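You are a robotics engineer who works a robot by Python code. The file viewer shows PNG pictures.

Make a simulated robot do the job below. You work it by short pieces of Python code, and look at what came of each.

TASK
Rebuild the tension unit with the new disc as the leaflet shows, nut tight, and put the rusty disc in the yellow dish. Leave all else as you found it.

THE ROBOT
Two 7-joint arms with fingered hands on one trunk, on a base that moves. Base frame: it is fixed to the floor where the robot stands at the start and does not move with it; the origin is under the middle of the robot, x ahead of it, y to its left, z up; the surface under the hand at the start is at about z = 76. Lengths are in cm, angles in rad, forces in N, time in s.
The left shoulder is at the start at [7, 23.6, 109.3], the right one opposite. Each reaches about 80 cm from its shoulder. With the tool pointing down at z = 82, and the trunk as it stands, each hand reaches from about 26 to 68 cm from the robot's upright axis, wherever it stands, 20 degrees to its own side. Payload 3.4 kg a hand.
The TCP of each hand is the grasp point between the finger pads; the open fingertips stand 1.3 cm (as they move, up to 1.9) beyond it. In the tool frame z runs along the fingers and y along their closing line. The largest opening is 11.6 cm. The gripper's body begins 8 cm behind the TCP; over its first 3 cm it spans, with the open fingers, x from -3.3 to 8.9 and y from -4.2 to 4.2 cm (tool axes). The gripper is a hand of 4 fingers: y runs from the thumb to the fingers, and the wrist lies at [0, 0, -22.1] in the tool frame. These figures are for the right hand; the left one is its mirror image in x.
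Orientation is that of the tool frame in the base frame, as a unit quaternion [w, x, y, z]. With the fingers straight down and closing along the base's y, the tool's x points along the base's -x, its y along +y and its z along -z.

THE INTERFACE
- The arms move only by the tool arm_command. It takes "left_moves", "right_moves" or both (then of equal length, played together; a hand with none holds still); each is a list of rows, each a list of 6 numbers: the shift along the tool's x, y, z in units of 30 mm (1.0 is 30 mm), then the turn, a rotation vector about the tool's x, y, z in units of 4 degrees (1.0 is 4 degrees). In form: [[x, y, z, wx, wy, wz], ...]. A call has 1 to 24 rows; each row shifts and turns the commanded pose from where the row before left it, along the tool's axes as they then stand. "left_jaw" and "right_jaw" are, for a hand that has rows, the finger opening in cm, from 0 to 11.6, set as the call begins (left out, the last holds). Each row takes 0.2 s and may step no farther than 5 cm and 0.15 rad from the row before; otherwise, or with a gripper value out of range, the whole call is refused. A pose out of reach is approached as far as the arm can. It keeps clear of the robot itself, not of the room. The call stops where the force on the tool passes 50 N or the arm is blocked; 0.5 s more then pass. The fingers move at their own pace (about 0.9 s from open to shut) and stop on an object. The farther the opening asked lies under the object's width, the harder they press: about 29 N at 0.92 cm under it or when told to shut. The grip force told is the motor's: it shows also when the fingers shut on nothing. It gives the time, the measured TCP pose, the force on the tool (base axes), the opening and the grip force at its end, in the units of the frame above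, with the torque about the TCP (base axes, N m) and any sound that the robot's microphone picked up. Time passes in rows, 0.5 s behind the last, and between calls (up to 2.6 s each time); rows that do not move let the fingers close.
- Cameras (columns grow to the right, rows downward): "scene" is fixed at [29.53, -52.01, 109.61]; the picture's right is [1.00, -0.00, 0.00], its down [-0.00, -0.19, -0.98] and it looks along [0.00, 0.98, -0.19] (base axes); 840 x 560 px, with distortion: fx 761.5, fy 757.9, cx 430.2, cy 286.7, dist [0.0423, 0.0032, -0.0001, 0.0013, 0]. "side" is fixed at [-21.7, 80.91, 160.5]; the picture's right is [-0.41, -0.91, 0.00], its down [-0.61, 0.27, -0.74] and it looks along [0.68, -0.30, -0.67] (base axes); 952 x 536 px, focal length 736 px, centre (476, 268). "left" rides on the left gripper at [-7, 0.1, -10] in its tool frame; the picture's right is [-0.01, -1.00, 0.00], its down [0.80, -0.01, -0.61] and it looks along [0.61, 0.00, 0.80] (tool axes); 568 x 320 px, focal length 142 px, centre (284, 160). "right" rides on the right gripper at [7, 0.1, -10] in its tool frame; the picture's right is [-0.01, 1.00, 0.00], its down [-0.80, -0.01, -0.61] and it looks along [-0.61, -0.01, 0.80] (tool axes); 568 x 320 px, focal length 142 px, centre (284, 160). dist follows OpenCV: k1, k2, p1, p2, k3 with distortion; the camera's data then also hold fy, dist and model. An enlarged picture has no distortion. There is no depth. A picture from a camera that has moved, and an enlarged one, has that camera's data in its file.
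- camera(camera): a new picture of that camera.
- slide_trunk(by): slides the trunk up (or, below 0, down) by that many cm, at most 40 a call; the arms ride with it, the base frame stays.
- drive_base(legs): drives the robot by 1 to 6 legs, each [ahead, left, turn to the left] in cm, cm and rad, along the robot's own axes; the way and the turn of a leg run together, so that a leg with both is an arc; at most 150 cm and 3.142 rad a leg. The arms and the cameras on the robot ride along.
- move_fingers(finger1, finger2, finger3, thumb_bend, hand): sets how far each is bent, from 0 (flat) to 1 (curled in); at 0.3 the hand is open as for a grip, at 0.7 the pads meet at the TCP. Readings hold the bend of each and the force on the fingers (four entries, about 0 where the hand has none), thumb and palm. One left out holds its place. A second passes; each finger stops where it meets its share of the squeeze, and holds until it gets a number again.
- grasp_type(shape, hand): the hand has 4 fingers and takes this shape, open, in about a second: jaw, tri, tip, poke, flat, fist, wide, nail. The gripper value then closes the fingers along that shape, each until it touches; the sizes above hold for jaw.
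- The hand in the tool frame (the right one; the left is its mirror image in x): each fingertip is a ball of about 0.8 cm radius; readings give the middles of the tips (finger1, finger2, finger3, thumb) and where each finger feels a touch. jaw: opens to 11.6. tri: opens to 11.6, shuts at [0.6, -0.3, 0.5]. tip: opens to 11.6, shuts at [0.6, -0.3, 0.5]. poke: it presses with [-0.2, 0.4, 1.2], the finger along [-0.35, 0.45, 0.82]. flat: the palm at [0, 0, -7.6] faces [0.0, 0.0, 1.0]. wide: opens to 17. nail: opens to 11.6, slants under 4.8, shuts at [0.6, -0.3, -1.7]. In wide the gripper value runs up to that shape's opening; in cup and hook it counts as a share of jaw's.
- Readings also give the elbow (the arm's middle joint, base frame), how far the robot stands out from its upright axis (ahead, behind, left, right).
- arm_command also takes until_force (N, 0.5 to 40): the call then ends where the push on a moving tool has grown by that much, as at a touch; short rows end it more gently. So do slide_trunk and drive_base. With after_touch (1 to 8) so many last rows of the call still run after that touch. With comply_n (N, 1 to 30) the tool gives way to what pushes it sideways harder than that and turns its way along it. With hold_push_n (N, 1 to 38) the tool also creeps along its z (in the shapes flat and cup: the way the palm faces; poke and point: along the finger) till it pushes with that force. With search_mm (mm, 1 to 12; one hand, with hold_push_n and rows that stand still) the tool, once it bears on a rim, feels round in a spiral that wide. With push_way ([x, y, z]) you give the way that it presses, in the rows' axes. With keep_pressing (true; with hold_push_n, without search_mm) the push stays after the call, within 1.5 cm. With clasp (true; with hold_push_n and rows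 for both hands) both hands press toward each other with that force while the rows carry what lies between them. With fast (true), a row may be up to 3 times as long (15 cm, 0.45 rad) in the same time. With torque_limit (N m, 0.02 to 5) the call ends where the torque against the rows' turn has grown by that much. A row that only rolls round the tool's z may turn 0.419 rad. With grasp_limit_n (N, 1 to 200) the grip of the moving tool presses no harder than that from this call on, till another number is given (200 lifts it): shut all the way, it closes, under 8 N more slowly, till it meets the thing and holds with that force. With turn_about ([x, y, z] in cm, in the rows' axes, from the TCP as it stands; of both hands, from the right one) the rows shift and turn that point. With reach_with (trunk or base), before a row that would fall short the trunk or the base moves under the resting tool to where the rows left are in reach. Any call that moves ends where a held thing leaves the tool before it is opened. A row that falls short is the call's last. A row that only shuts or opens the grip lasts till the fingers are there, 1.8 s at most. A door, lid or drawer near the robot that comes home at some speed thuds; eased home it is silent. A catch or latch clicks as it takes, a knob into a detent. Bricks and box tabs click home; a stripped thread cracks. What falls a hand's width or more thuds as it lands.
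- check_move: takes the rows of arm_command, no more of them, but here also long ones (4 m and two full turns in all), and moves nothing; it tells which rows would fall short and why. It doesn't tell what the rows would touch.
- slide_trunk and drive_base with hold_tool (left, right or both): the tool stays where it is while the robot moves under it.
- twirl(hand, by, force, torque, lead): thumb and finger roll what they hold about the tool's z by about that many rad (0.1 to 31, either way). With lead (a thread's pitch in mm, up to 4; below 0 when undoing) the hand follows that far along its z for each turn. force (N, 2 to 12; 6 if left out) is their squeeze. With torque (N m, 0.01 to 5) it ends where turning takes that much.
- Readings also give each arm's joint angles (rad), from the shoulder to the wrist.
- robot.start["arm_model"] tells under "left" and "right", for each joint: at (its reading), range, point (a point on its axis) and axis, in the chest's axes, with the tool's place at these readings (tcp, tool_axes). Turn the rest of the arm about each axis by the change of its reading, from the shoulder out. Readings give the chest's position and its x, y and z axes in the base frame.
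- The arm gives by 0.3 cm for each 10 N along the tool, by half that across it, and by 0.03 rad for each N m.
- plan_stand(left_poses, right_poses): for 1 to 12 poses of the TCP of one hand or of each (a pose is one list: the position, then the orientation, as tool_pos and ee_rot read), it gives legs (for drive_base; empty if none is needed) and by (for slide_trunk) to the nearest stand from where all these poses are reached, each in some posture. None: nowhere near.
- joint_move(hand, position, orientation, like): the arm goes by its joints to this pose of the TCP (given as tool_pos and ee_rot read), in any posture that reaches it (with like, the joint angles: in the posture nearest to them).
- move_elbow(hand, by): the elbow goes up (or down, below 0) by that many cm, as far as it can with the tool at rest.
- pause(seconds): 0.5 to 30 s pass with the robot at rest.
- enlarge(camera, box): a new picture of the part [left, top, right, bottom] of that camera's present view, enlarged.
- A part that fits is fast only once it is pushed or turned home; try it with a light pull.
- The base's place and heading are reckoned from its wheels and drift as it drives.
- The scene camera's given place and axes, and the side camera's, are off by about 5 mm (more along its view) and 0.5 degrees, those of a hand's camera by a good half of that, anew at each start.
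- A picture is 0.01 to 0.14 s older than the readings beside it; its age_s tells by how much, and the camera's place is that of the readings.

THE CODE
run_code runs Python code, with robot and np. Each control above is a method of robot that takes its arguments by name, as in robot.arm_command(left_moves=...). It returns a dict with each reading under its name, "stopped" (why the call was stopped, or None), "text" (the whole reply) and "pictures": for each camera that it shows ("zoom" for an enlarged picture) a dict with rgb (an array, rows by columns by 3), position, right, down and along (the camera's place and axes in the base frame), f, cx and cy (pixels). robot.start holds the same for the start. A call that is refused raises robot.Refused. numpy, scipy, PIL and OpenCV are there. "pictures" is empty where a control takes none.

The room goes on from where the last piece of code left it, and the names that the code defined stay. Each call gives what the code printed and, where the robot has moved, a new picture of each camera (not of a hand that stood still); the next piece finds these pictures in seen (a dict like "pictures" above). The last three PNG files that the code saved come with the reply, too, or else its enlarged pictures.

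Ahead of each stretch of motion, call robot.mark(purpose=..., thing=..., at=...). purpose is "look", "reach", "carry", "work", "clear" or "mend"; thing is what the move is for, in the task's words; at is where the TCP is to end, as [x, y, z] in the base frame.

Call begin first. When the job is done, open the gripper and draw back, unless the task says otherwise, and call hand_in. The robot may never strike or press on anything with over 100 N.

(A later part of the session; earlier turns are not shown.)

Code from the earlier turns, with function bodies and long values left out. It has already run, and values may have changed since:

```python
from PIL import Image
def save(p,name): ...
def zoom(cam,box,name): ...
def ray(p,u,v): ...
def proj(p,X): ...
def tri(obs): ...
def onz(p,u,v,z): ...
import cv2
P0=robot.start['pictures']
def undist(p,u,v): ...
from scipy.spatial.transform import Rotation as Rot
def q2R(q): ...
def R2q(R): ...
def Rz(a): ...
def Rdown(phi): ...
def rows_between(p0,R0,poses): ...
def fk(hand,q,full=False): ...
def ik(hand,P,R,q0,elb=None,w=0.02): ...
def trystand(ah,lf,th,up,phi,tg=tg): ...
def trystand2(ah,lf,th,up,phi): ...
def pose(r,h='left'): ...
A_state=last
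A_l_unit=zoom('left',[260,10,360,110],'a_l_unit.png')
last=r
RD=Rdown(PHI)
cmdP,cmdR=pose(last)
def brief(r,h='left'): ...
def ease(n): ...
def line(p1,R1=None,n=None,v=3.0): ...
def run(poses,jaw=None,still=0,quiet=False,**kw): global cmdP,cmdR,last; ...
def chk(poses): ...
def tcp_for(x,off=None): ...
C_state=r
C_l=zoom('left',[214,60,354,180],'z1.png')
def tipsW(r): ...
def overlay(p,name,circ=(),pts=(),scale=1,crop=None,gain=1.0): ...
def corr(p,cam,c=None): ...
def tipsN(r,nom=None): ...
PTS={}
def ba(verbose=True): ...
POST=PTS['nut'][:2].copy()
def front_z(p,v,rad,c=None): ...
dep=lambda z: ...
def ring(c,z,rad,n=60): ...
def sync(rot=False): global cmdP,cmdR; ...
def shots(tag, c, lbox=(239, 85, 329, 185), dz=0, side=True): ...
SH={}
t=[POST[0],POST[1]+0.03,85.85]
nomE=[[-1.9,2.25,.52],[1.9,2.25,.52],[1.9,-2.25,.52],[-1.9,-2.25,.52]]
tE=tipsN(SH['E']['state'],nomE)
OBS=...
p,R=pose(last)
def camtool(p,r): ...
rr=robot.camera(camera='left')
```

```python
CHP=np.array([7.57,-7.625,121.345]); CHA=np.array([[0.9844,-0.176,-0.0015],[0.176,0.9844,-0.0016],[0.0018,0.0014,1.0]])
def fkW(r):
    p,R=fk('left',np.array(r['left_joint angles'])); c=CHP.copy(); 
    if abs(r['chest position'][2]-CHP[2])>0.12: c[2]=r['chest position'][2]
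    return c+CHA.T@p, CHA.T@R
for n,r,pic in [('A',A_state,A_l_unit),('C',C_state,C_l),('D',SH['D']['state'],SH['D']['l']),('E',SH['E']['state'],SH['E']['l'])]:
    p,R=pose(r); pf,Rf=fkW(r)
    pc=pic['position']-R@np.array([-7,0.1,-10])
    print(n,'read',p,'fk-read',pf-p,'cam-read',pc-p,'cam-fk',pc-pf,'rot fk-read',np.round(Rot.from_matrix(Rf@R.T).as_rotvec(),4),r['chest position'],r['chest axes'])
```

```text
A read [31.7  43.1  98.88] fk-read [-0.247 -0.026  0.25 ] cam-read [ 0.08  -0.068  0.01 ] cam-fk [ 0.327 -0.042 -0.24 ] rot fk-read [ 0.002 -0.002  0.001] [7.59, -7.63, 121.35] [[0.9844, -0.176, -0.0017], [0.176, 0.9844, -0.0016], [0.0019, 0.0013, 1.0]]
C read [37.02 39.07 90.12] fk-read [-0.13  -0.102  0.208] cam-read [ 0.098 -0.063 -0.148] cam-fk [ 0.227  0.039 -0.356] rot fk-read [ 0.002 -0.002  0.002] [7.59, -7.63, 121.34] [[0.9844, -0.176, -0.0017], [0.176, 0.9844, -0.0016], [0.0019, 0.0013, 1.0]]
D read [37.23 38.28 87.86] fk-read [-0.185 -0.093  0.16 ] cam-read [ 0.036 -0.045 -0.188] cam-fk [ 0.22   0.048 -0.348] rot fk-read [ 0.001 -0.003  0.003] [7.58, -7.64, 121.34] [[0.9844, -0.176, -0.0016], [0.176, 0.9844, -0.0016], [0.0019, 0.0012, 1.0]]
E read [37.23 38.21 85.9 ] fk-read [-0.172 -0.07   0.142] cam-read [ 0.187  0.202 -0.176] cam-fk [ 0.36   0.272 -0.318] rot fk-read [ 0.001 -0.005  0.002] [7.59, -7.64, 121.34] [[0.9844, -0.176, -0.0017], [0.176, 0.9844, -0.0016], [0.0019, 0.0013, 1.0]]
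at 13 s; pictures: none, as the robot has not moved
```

```python
CA=np.array([0.607,-0.005,0.795]);CA/=np.linalg.norm(CA)
CR=np.array([-0.010,-1,0.001]);CR-=CA*(CR@CA);CR/=np.linalg.norm(CR);CD=np.cross(CA,CR)
def fixcam(p,r):
    P,R=pose(r)
    if 'raw' not in p: p['raw']=(p['position'].copy(),p['right'].copy(),p['down'].copy(),p['along'].copy())
    R2=np.c_[p['raw'][1],p['raw'][2],p['raw'][3]]@np.c_[CR,CD,CA].T
    Rm=Rot.from_matrix([R,R2]).mean().as_matrix()
    p['position']=P+Rm@np.array([-7,0.1,-10]); p['right'],p['down'],p['along']=Rm@CR,Rm@CD,Rm@CA
    return p
fixcam(A_l_unit,A_state);fixcam(C_l,C_state)
for k in 'DE': fixcam(SH[k]['l'],SH[k]['state'])
OBS+=[('left',SH['E']['l'],tE[0],372/2,194/2,2),('left',SH['E']['l'],tE[3],764/2,197/2,2),('left',SH['E']['l'],tE[1],402/2,443/2,2),('left',SH['E']['l'],tE[2],730/2,446/2,2)]
ba()
p,R=pose(last); print('nut in tool',R.T@(PTS['nut']-p))
overlay(corr(SH['E']['l'],'left'),'z1.png',[(t,0.8) for t in tE],ring(PTS['nut'],PTS['nut'][2],1.41)+ring(PTS['nut'],81.82,1.59),scale=2,gain=1.6)
_shots=shots
def shots(tag,c,**k):
    o=_shots(tag,c,**k); fixcam(o['l'],o['state']); return o
```

```text
scene [ 0.186  0.079 -0.073 -0.004  0.003  0.003]
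side [-0.122  0.024  0.659 -0.003 -0.002 -0.002]
left [ 0.044 -0.029 -0.177  0.003  0.     0.   ]
cF [37.557 44.863 78.34 ] [0.079 0.087 0.175]
cR [43.209 37.166 78.122] [0.063 0.075 0.115]
mat [30.617 37.969 76.064] [0.036 0.042 0.08 ]
nut [37.218 38.368 86.006] [0.019 0.028 0.034]
peg1 [66.883 36.662 78.378] [0.142 0.164 0.13 ]
peg2 [68.417 29.881 78.368] [0.149 0.17  0.137]
peg3 [69.958 23.075 78.371] [0.162 0.181 0.152]
trayc [47.378 37.331 76.582] [0.093 0.086 0.137]
[('left', 'nut', [1.7, -0.9]), ('left', 'nut', [-0.2, 1.8]), ('left', 'mat', [-0.9, 1.7])]
nut in tool [ 0.158  0.016 -0.105]
at 13 s; pictures: z1.png
```

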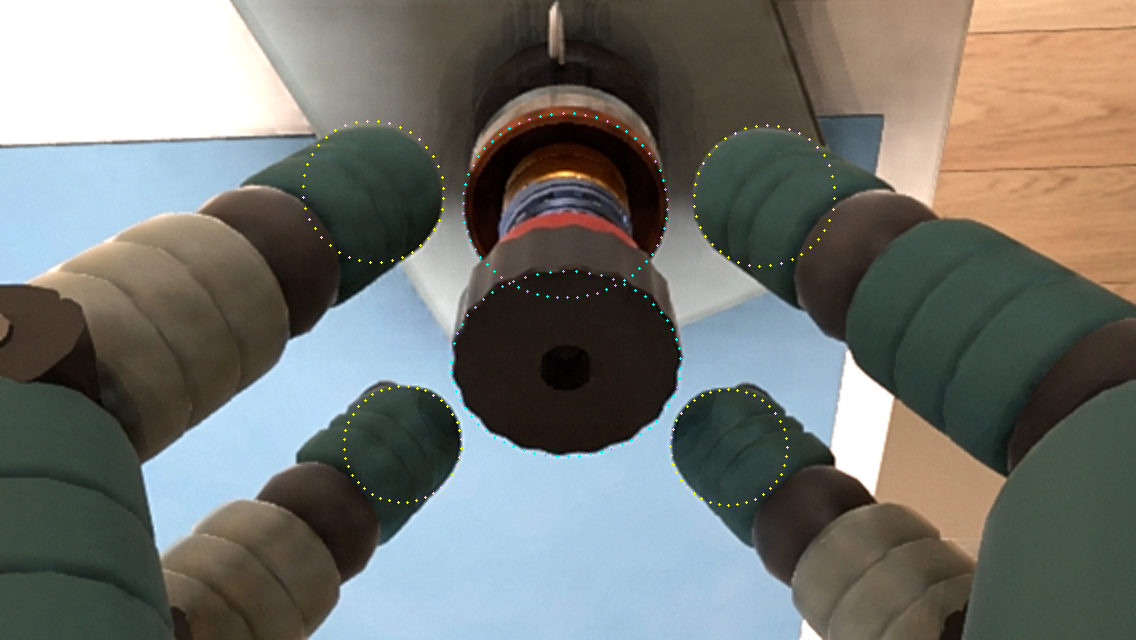

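```python
POST=PTS['nut'][:2].copy()
sync(True)
r=run(line([POST[0],POST[1],85.85],RD,n=2),jaw=0,still=5,grasp_limit_n=10)
print(r['text'])
F_=shots('F',[POST[0],POST[1],85],lbox=(224,105,344,195))
```

```text
t 14.6 stop None | P [37.2  38.47 85.71] cmd-P [ 0.018 -0.102  0.14 ] rot err [ 0.005 -0.004 -0.003] F [-0.3, -1.0, 0.6] T [0.0, 0.02, 0.01] w 0.0 gf 6.9
   tips [[-1.93, 0.74, 0.46], [1.91, 0.62, 0.36], [1.87, -0.62, 0.35], [-1.89, -0.58, 0.43]] ff [6.8, 0.1, 7.6, 0.0, 6.6, 0.0] q [-0.876, 0.62, 0.88, 2.128, 0.979, -1.669, 0.117] chest z 121.33
    ["left joints allow a turn about the tool's z of: [3.142, -3.142]"]
clock: 14.6
left_tool_pos: [37.2, 38.47, 85.71]
left_ee_rot: [0.0, 0.644, 0.765, 0.003]
left_wrist_force: [-0.3, -1.0, 0.6]
left_mean force: [-0.82, -0.61, 0.23]
left_wrist_torque: [0.0, 0.02, 0.01]
left_grip_width: 0.0
left_grip_force: 6.9
left_shape: tip
left_bend: [0.71, 0.71, 0.71, 0.71]
left_finger forces: [6.8, 0.1, 7.6, 0.0, 6.6, 0.0]
left_fingertips: [[-1.93, 0.74, 0.46], [1.91, 0.62, 0.36], [1.87, -0.62, 0.35], [-1.89, -0.58, 0.43]]
left_touch: [[-1.46, 0.36, 0.42], -, [1.51, -0.27, 0.39], [-1.44, -0.27, 0.41]]
left_joint angles: [-0.876, 0.62, 0.88, 2.128, 0.979, -1.669, 0.117]
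left_elbow: [6.84, 34.25, 106.26]
right_tool_pos: [54.02, -15.94, 116.18]
right_ee_rot: [0.0, 0.088, 0.996, -0.002]
right_wrist_force: [-0.2, -0.1, -0.7]
right_mean force: [0.0, -0.03, -0.22]
right_wrist_torque: [-0.03, -0.02, 0.01]
right_grip_width: 11.58
right_grip_force: 0.0
right_shape: jaw
right_bend: [0.3, 0.3, 0.3, 0.3]
right_finger forces: [0.0, 0.0, 0.0, 0.1, 0.0, 0.1]
right_fingertips: [[1.91, 6.61, 0.53], [-1.9, 6.62, 0.47], [-1.82, -6.63, 0.5], [1.94, -6.59, 0.55]]
right_joint angles: [1.684, 0.117, -1.155, 1.278, 1.557, -2.012, -0.391]
right_elbow: [36.8, -37.91, 125.39]
left joints allow a turn about the tool's z of: [3.142, -3.142]
trunk travel left (down, up): [-72.0, 22.0]
robot x, y, heading: [7.28, -8.21, -0.174]
stands out: [52.1, 26.3, 55.1, 31.2]
chest position: [7.61, -7.62, 121.33]
chest axes: [[0.9844, -0.176, -0.0019], [0.176, 0.9844, -0.0017], [0.0022, 0.0014, 1.0]]
at 15 s; pictures: scene, left, side, z1.png, z2.png, z3.png
```

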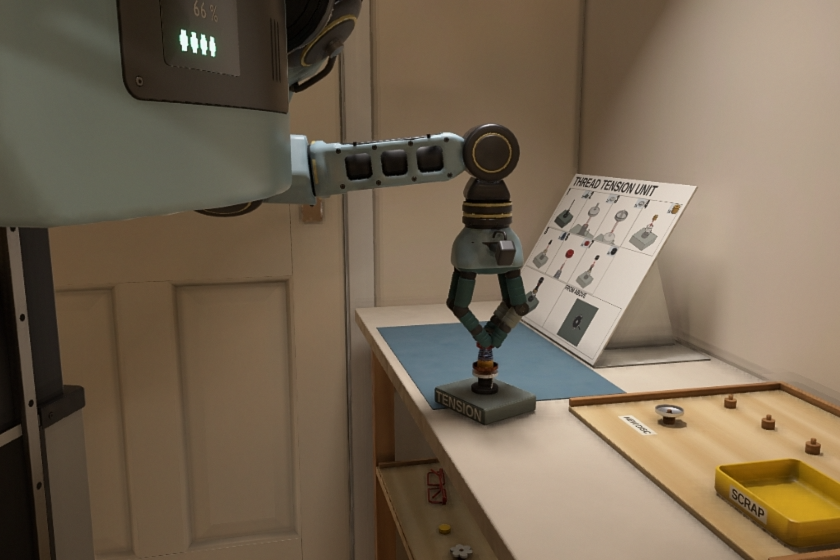

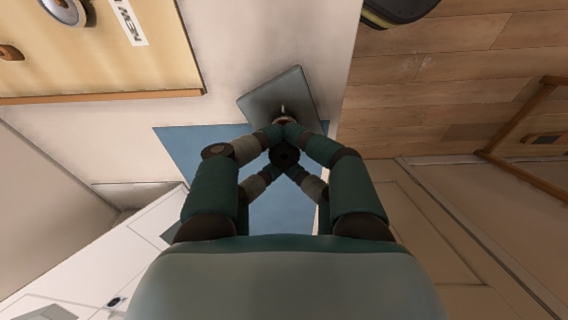

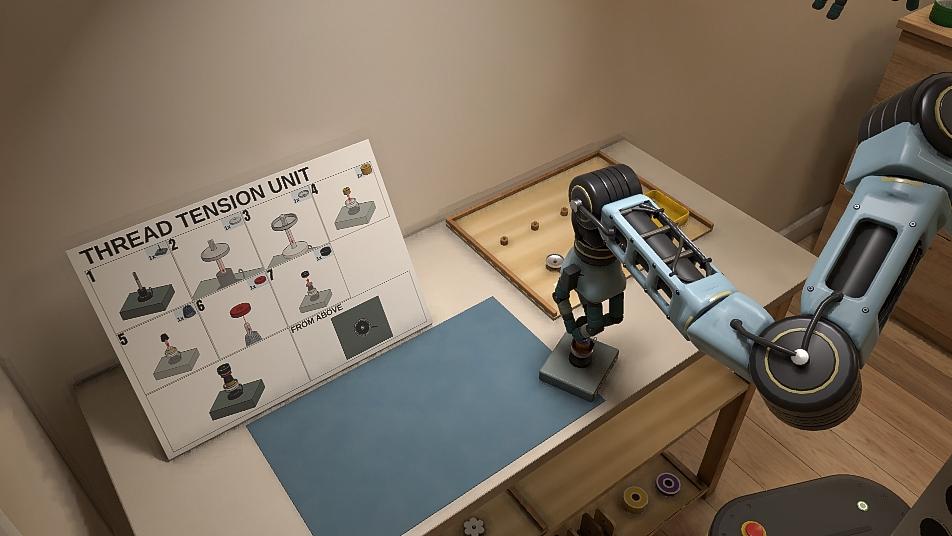

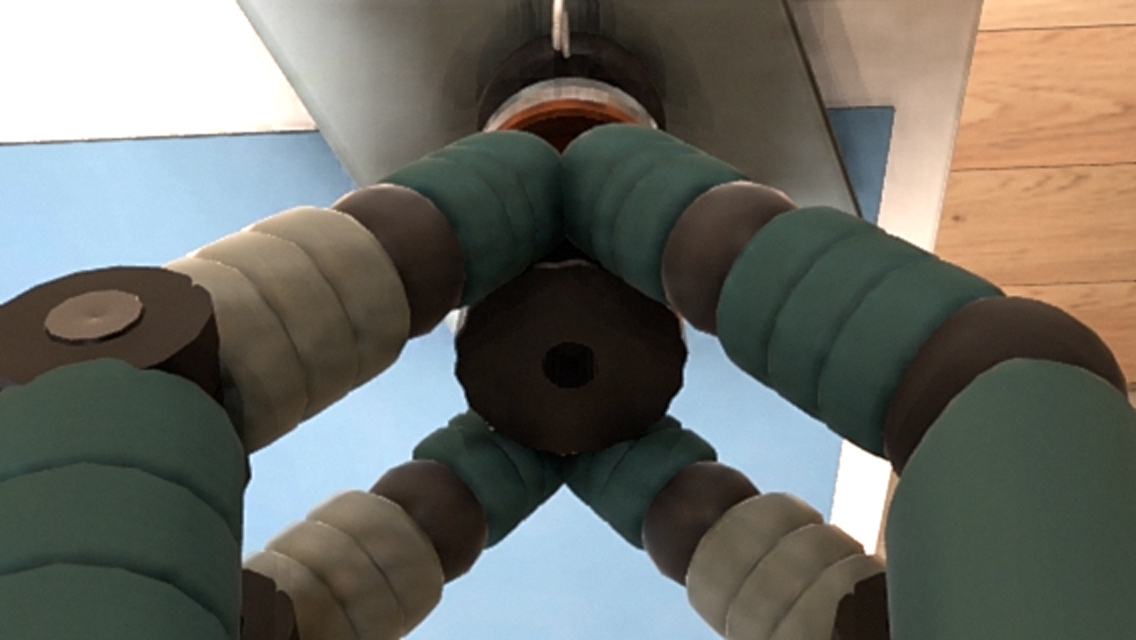

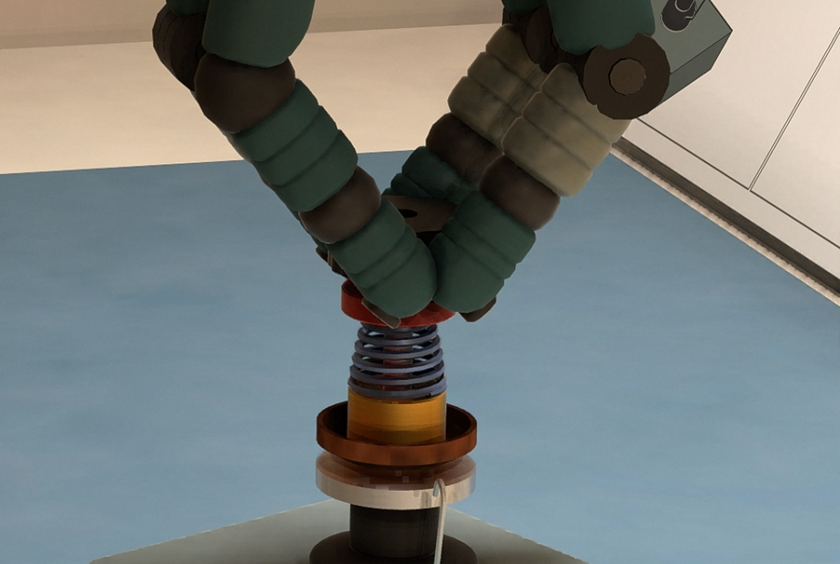

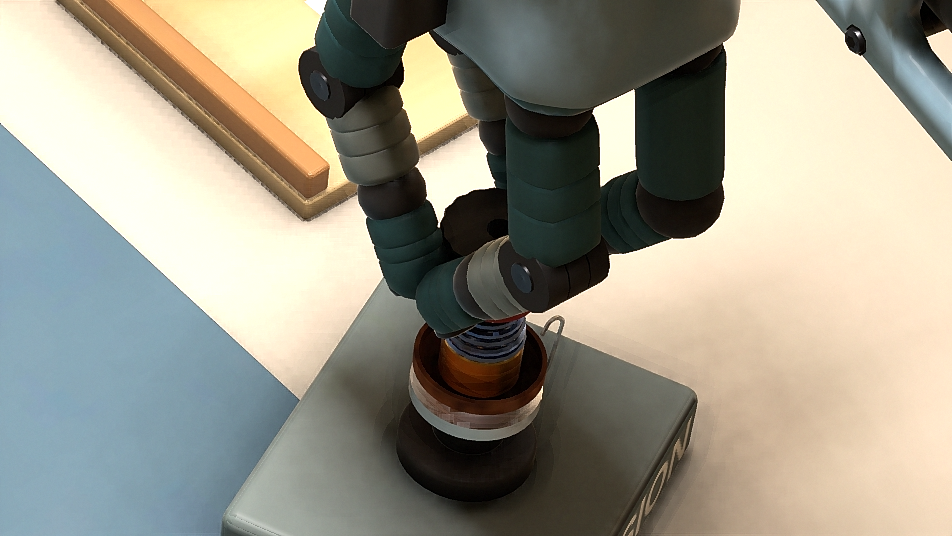

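```python
def twist_poses(ang,dz,n=None,centre=None):
    # ang: rad about tool z (positive tightens); dz: rise in cm
    if n is None: n=int(max(2,np.ceil(abs(ang)/0.31)))
    t=np.arange(1,n+1)/n; s=0.55*t+0.45*(1-np.cos(np.pi*t))/2
    p1=cmdP+[0,0,dz]
    if centre is not None: p1[:2]=centre
    return [(cmdP+(p1-cmdP)*k,Rz(-ang*k)@cmdR) for k in s]
def yaw(r=None):
    R=pose(last if r is None else r)[1]; return np.degrees(np.arctan2(R[1,1],R[0,1]))
def brief(r,h='left'):
    p,R=pose(r,h); e=Rot.from_matrix(R@cmdR.T).as_rotvec()
    print('t',r['clock'],'stop',r['stopped'],'| P',p,'cmd-P',cmdP-p,'yaw',round(yaw(r),1),'rot err',np.round(e,4),'zax',np.round(R[:2,2],3),'F',r.get(h+'_mean force',r[h+'_wrist_force']),'T',r[h+'_wrist_torque'],'w',r[h+'_grip_width'],'gf',r[h+'_grip_force'])
    print('   tips',r[h+'_fingertips'],'ff',r[h+'_finger forces'],'touch',r.get(h+'_touch'),'\n   q',r[h+'_joint angles'],'chest z',r['chest position'][2])
    ex=[l for l in r['text'].split('\n') if not l.startswith(('left_','right_','clock','trunk travel','robot x','stands out','chest ','left joints allow'))]
    if ex: print('   ',ex)
ref_c=zoom('scene',[425,315,545,430],'z0.png'); ref_s=zoom('side',[530,310,630,405],'z0.png')
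robot.mark(purpose="work",thing="nut: unscrew it",at=[float(POST[0]),float(POST[1]),85.9])
r=run(twist_poses(-0.6,0.02,n=5),torque_limit=0.3)
G_c=zoom('scene',[425,315,545,430],'z2.png'); G_s=zoom('side',[530,310,630,405],'z3.png')
def diff(a,b,name): Image.fromarray(np.clip(128+2*(b['rgb'].astype(int)-a['rgb'].astype(int)),0,255).astype(np.uint8)).save(name)
diff(ref_c,G_c,'z3.png')
G_l=zoom('left',[224,105,344,195],'z1.png'); overlay(G_l,'z1.png',scale=2,gain=1.8)
```

```text
t 16.5 stop None | P [37.22 38.45 85.74] cmd-P [-0.002 -0.082  0.13 ] yaw 44.3 rot err [-0.003 -0.003 -0.001] zax [ 0.003 -0.003] F [-0.4, -0.7, -0.9] T [0.03, -0.03, -0.03] w 0.02 gf 6.6
   tips [[-1.93, 0.74, 0.46], [1.94, 0.64, 0.51], [1.87, -0.62, 0.35], [-2.01, -0.62, 0.4]] ff [0.0, 0.0, 8.4, 0.0, 0.0, 0.1] touch [None, None, [1.45, -0.34, 0.45], None] 
   q [-0.75, 0.536, 0.876, 2.122, 0.895, -1.77, 0.644] chest z 121.33
at 17 s; pictures: scene, left, side, z2.png, z3.png, z1.png
```

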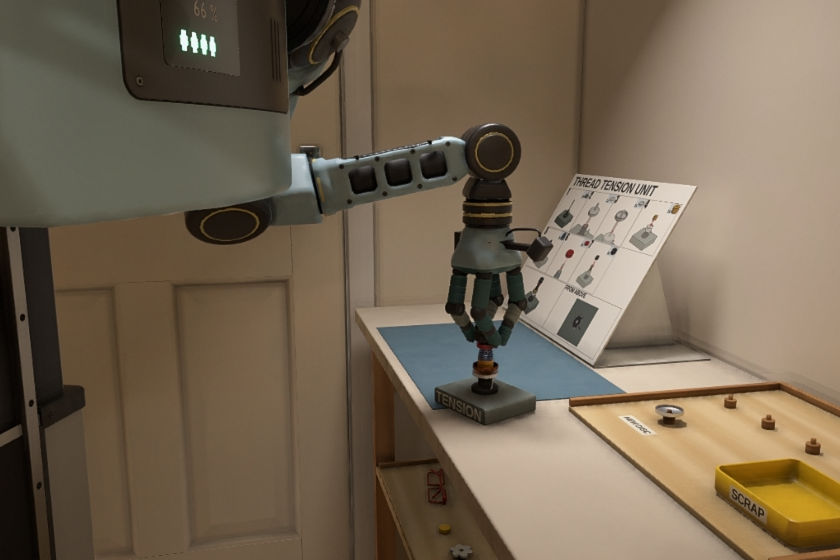

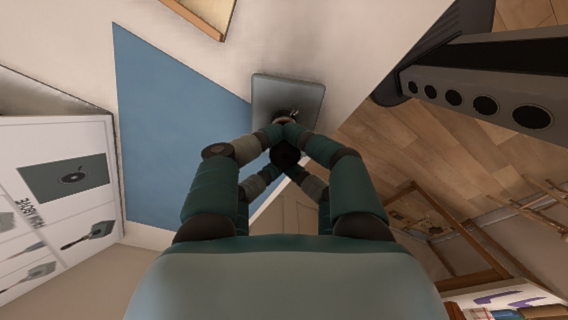

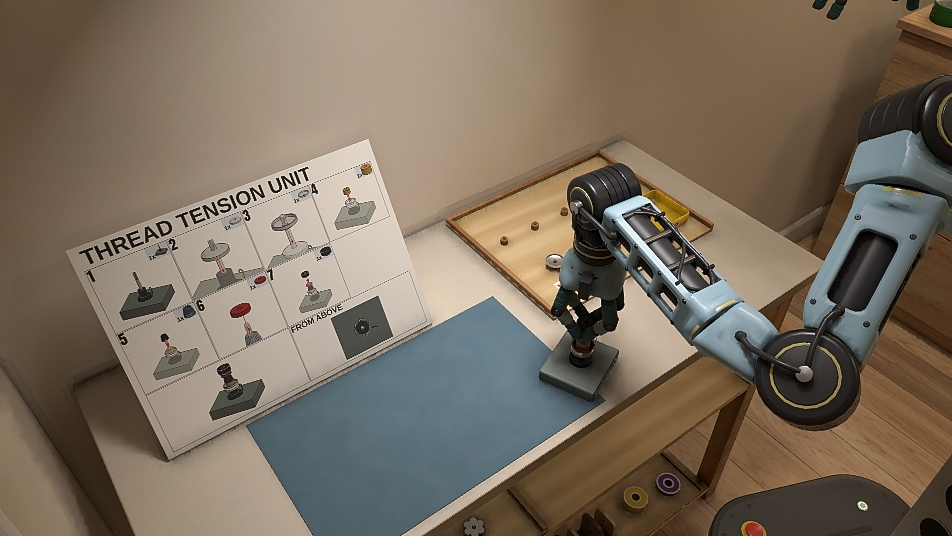

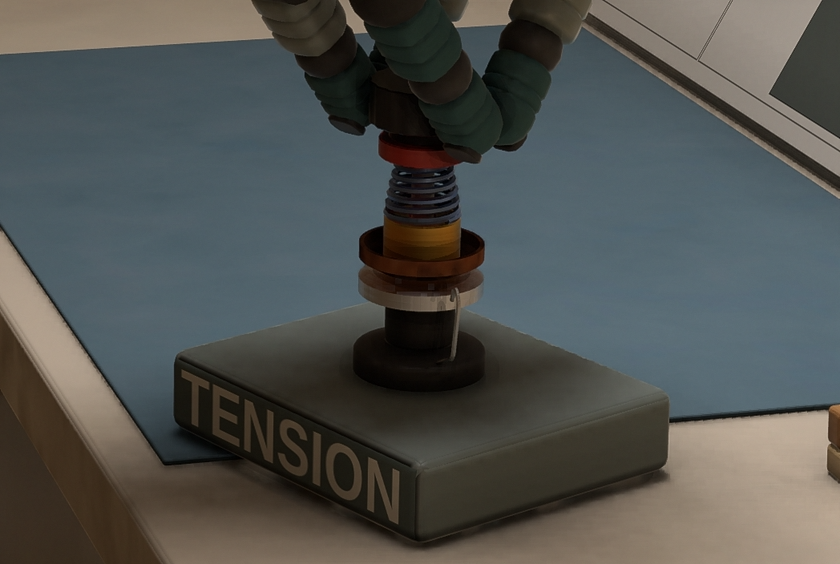

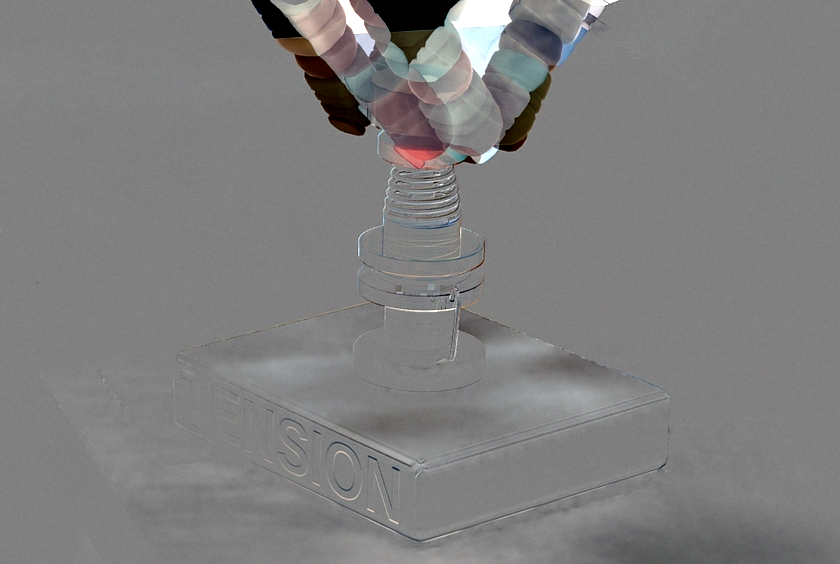

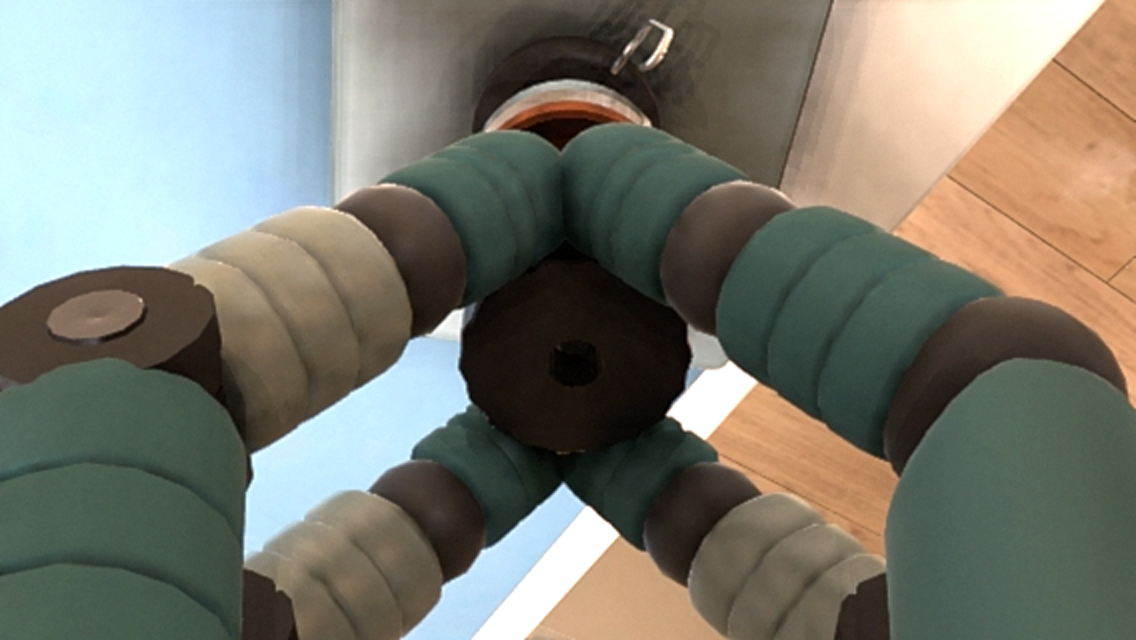

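```python
fixcam(G_l,last)
def crop(p,b,s,g):
    im=np.clip(p['rgb'][b[1]:b[3],b[0]:b[2]].astype(float)*g,0,255).astype(np.uint8)
    return cv2.resize(im,None,fx=s,fy=s,interpolation=cv2.INTER_CUBIC)
b=(215,115,355,240)
im=np.concatenate([crop(SH['E']['l'],b,4,3.5),crop(SH['F']['l'],b,4,3.5),crop(G_l,b,4,3.5)],1); Image.fromarray(im).save('z1.png')
Image.fromarray(crop(A_l_unit,(265,135,360,235),8,1.5)).save('z2.png')
```

```text
at 17 s; pictures: z1.png, z2.png
```

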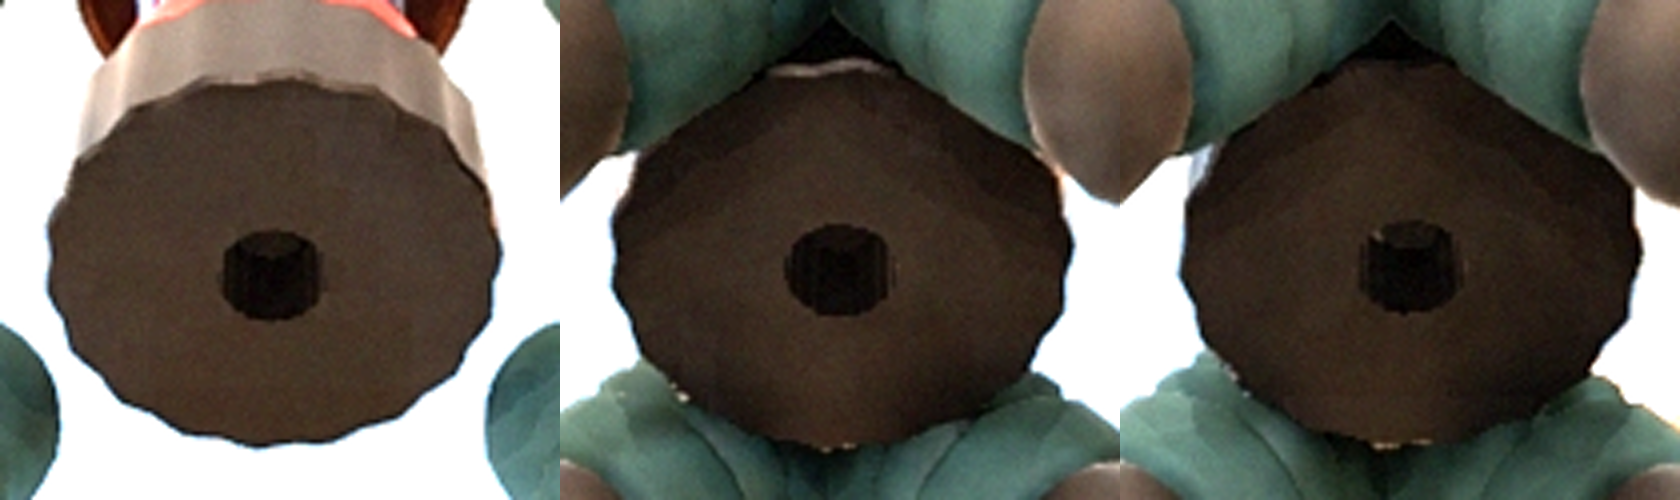

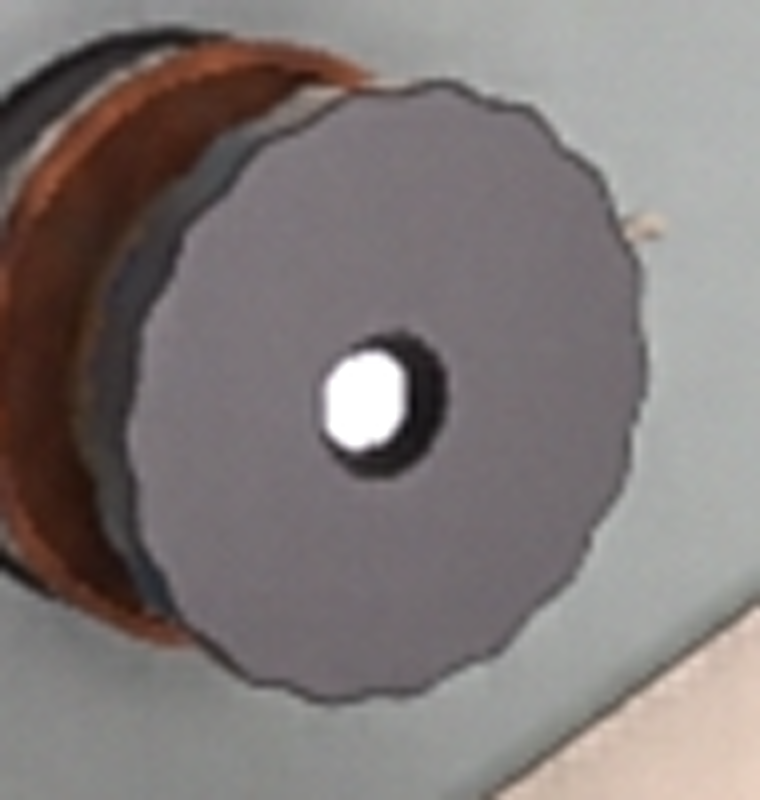

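```python
r=run(twist_poses(-2.2,0.04),torque_limit=0.3)
turned=2.8
if r['stopped'] is None:
    r=run([(cmdP,cmdR)]+twist_poses(5.6,0.0,n=17),jaw=2.9)
H=shots('H',[POST[0],POST[1],85],lbox=(224,105,344,195))
```

```text
t 18.7 stop None | P [37.22 38.31 85.82] cmd-P [-0.002  0.058  0.09 ] yaw 170.5 rot err [ 0.002 -0.006  0.001] zax [0.006 0.002] F [-4.3, -1.6, -0.7] T [0.04, 0.0, -0.04] w 0.0 gf 9.8
   tips [[-1.93, 0.74, 0.46], [1.93, 0.54, 0.38], [1.9, -0.48, 0.42], [-1.9, -0.51, 0.42]] ff [0.1, 0.0, 11.3, 0.0, 0.1, 0.0] touch [None, None, [1.52, -0.15, 0.4], None] 
   q [-0.63, 0.443, 0.885, 2.128, 0.784, -1.864, 2.759] chest z 121.3
t 24.1 stop None | P [37.26 38.34 85.85] cmd-P [-0.042  0.028  0.06 ] yaw -150.3 rot err [-0.003 -0.001  0.003] zax [ 0.001 -0.003] F [0.0, -0.1, -0.1] T [-0.02, 0.01, 0.01] w 3.01 gf 0.0
   tips [[-1.9, 2.25, 0.38], [1.98, 2.18, 0.55], [1.89, -2.26, 0.29], [-1.93, -2.24, 0.29]] ff [0.1, 0.1, 0.1, 0.0, 0.0, 0.0] touch None 
   q [-0.965, 0.681, 0.895, 2.122, 1.047, -1.599, -2.634] chest z 121.36
at 24 s; pictures: scene, left, side, z1.png, z2.png, z3.png
```

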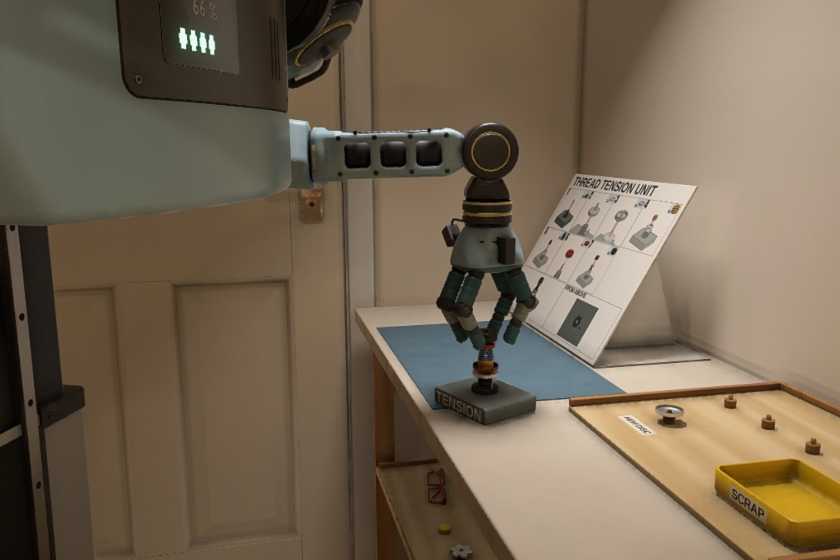

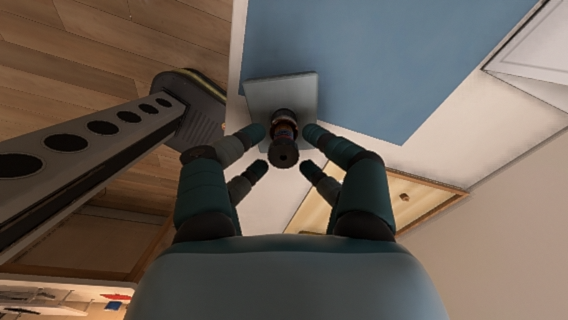

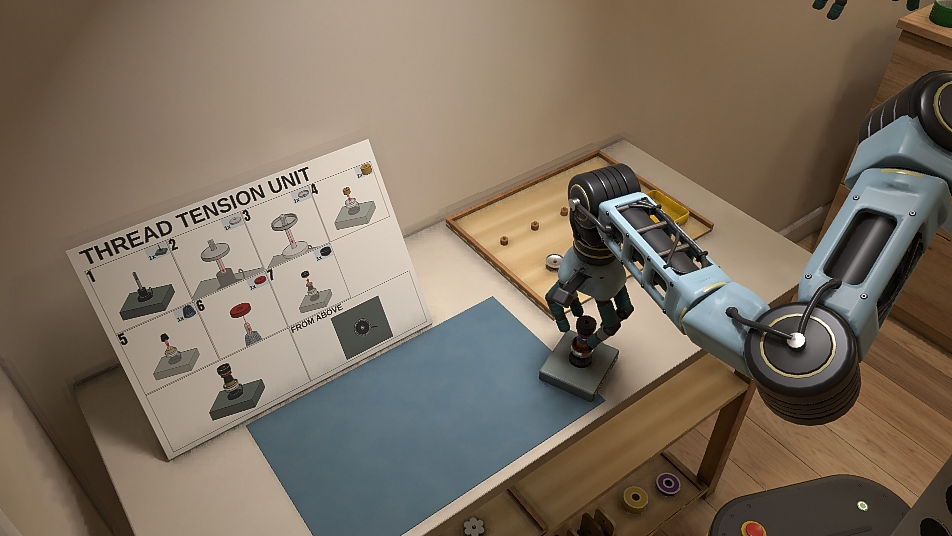

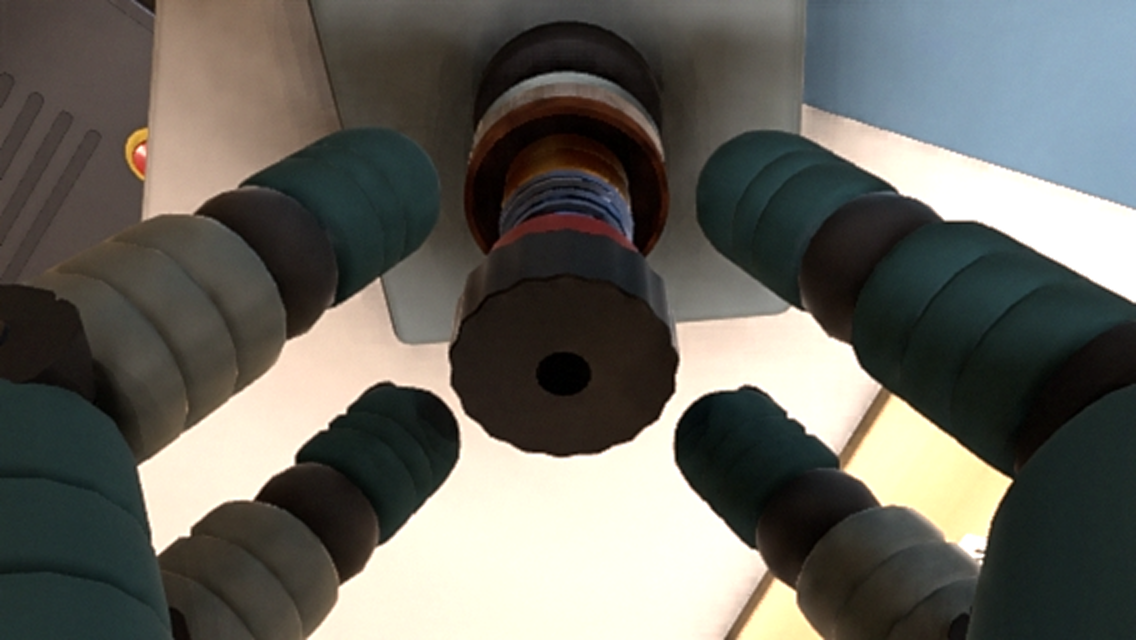

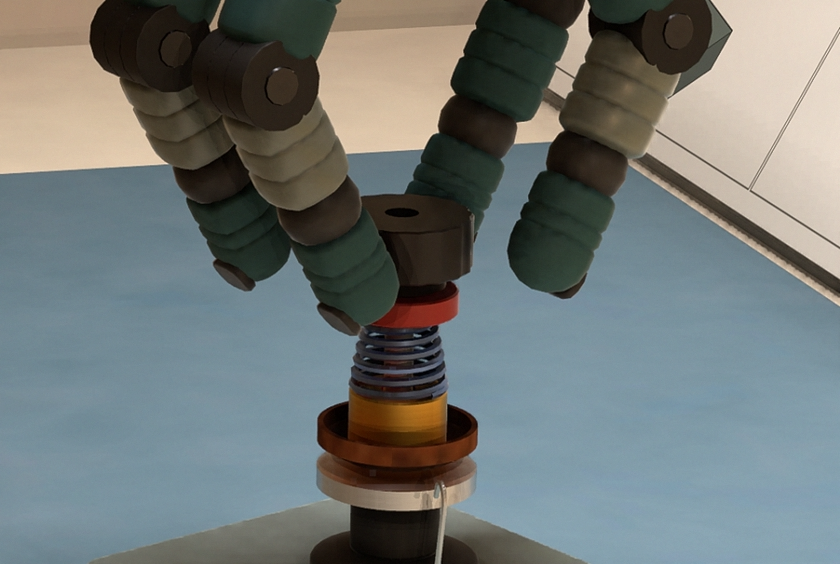

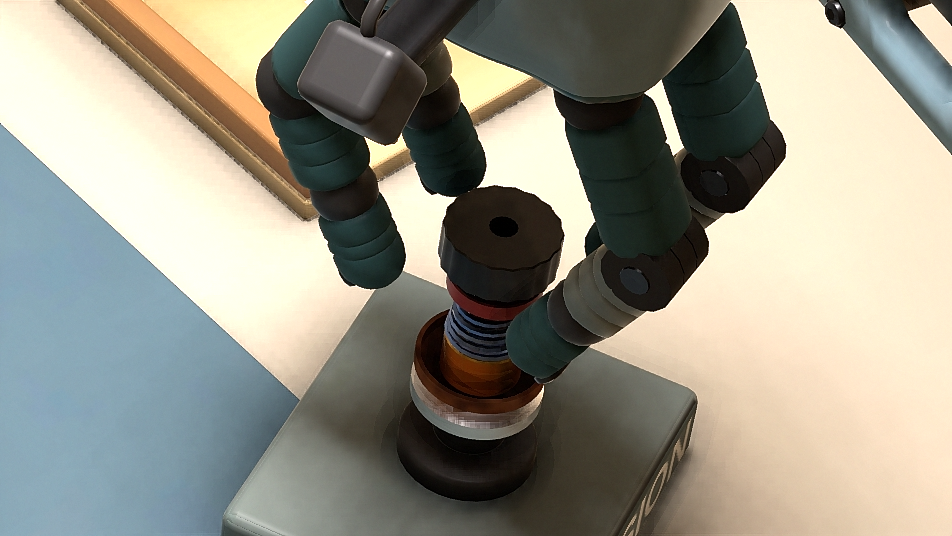

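```python
BOX=[466,316,506,356]
def nut_z(show=None):
    p=robot.enlarge(camera='scene',box=BOX)['pictures']['zoom']; q=corr(p,'scene')
    g=p['rgb'].astype(float).sum(2); g=cv2.GaussianBlur(g,(0,0),1.5)
    best=None
    for z in np.arange(85.9,87.6,0.005):
        inn=np.array([proj(q,X) for rr in (0.1,0.22) for X in ring(POST,z,rr,12)]); out=np.array([proj(q,X) for X in ring(POST,z,0.5,24)])
        f=lambda uv: cv2.remap(g.astype(np.float32),uv[:,:1].astype(np.float32),uv[:,1:].astype(np.float32),cv2.INTER_LINEAR).ravel()
        s=(np.percentile(f(out),30)+10)/(f(inn).mean()+10)
        if best is None or s>best[0]: best=(s,z)
    if show: overlay(q,show,pts=ring(POST,best[1],0.33,20),gain=2)
    return round(best[1],3),round(best[0],2)
print('now',nut_z())
def undo_stroke(lead=0.1):
    global turned
    r=run([(cmdP,cmdR)]*3+twist_poses(-5.6,lead*5.6/6.283,n=17),jaw=0,torque_limit=0.3,quiet=True)
    turned+=5.6
    print('turn',r['stopped'],r['left_tool_pos'],'F',r['left_wrist_force'],'T',r['left_wrist_torque'],'ff',r['left_finger forces'],'tips y',[t[1] for t in r['left_fingertips']],[l for l in r['text'].split('\n') if 'sound' in l or 'heard' in l])
    return r
def back(ang=5.6,dz=0.0):
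    r=run([(cmdP,cmdR)]+twist_poses(ang,dz,n=15),jaw=2.9,quiet=True)
    print('back',r['stopped'],r['left_tool_pos'],'q7',r['left_joint angles'][6]); return r
for i in range(2):
    r=undo_stroke()
    if r['stopped']: break
    r=back()
    if r['stopped']: break
    print('turns',round(turned/6.283,2),nut_z('z1.png'))
G_c=zoom('scene',[425,315,545,430],'z2.png'); diff(ref_c,G_c,'z3.png')
```

```text
now (np.float64(86.045), np.float32(4.89))
turn None [37.21, 38.55, 85.83] F [0.9, -0.9, -0.2] T [0.01, -0.01, -0.02] ff [0.1, 8.1, 8.6, 0.0, 0.0, 0.0] tips y [0.5, 0.69, -0.67, -0.6] []
Traceback (most recent call last):
  File "code29", line 27, in <module>
    r=back()
  File "code29", line 22, in back
    r=run([(cmdP,cmdR)]+twist_poses(ang,dz,n=15),jaw=2.9,quiet=True)
  File "code15", line 26, in run
    r=robot.arm_command(left_moves=rows,**kw); last=r; LOG.append(r)
Refused: row 7 steps farther than a row can; nothing moved
at 30 s; pictures: scene, left, side, 136_zoom.png
```

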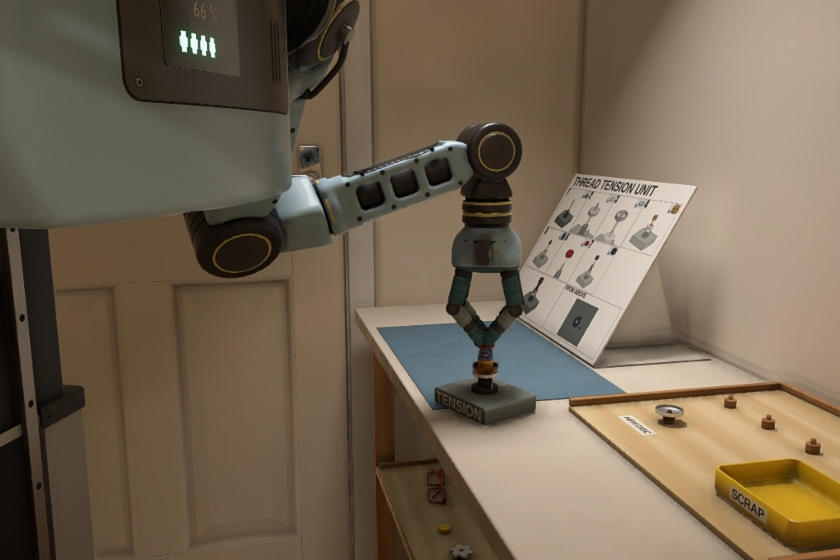

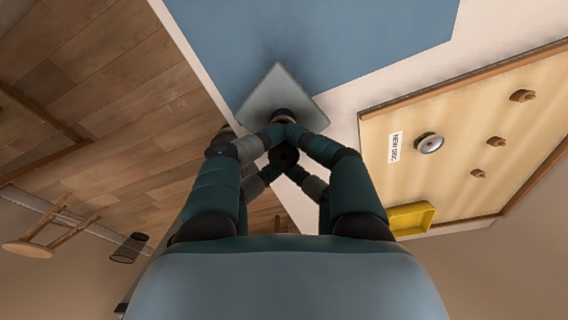

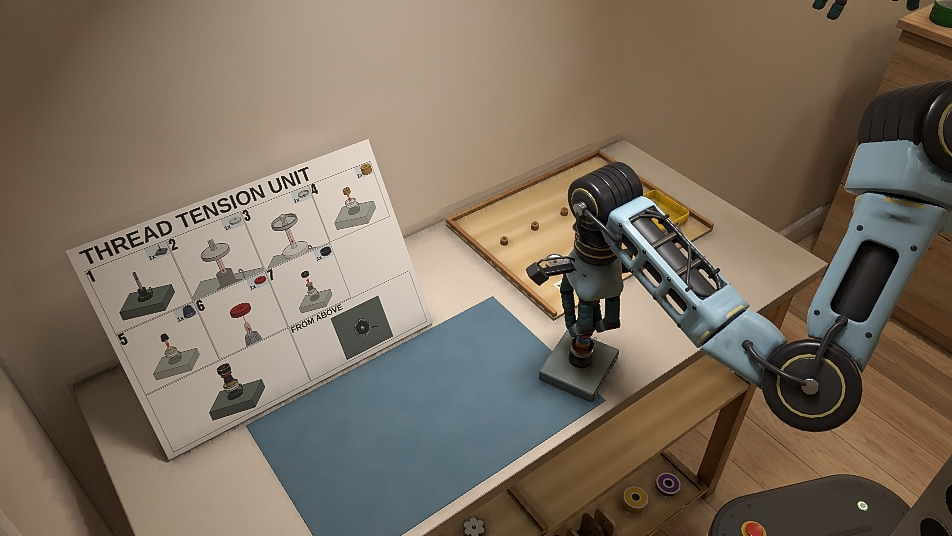

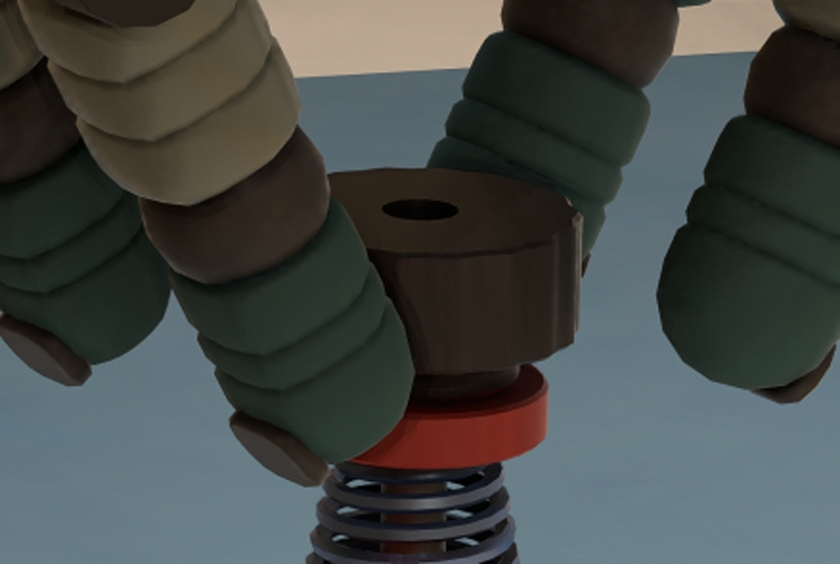

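```python
I_state=last
I_pegs=fixcam(zoom('left',[400,80,560,190],'z0.png'),last); overlay(I_pegs,'i_pegs.png',scale=2,gain=1.1)
I_dish=fixcam(zoom('left',[370,180,470,250],'z0.png'),last); overlay(I_dish,'i_dish.png',scale=2,gain=1.1)
def back(ang=5.6,dz=0.0):
    r=run([(cmdP,cmdR)]+twist_poses(ang,dz,n=17),jaw=2.9,quiet=True)
    print('back',r['stopped'],r['left_tool_pos'],'q7',r['left_joint angles'][6]); return r
r=back(); print('turns',round(turned/6.283,2),nut_z())
r=undo_stroke()
if not r['stopped']:
    r=back(); print('turns',round(turned/6.283,2),nut_z('z1.png'))
Image.open('i_pegs.png').save('z2.png')
G_c=zoom('scene',[425,315,545,430],'z3.png'); diff(ref_c,G_c,'z3.png')
```

```text
back None [37.16, 38.48, 85.93] q7 -2.648
turns 1.34 (np.float64(86.135), np.float32(5.01))
turn None [37.22, 38.48, 85.92] F [0.7, -0.9, 0.1] T [0.04, 0.0, -0.03] ff [0.0, 9.8, 9.8, 0.1, 0.0, 0.1] tips y [0.68, 0.61, -0.6, -0.51] []
back None [37.28, 38.41, 86.06] q7 -2.651
turns 2.23 (np.float64(86.225), np.float32(5.06))
at 45 s; pictures: scene, left, side, z1.png, z2.png, z3.png
```

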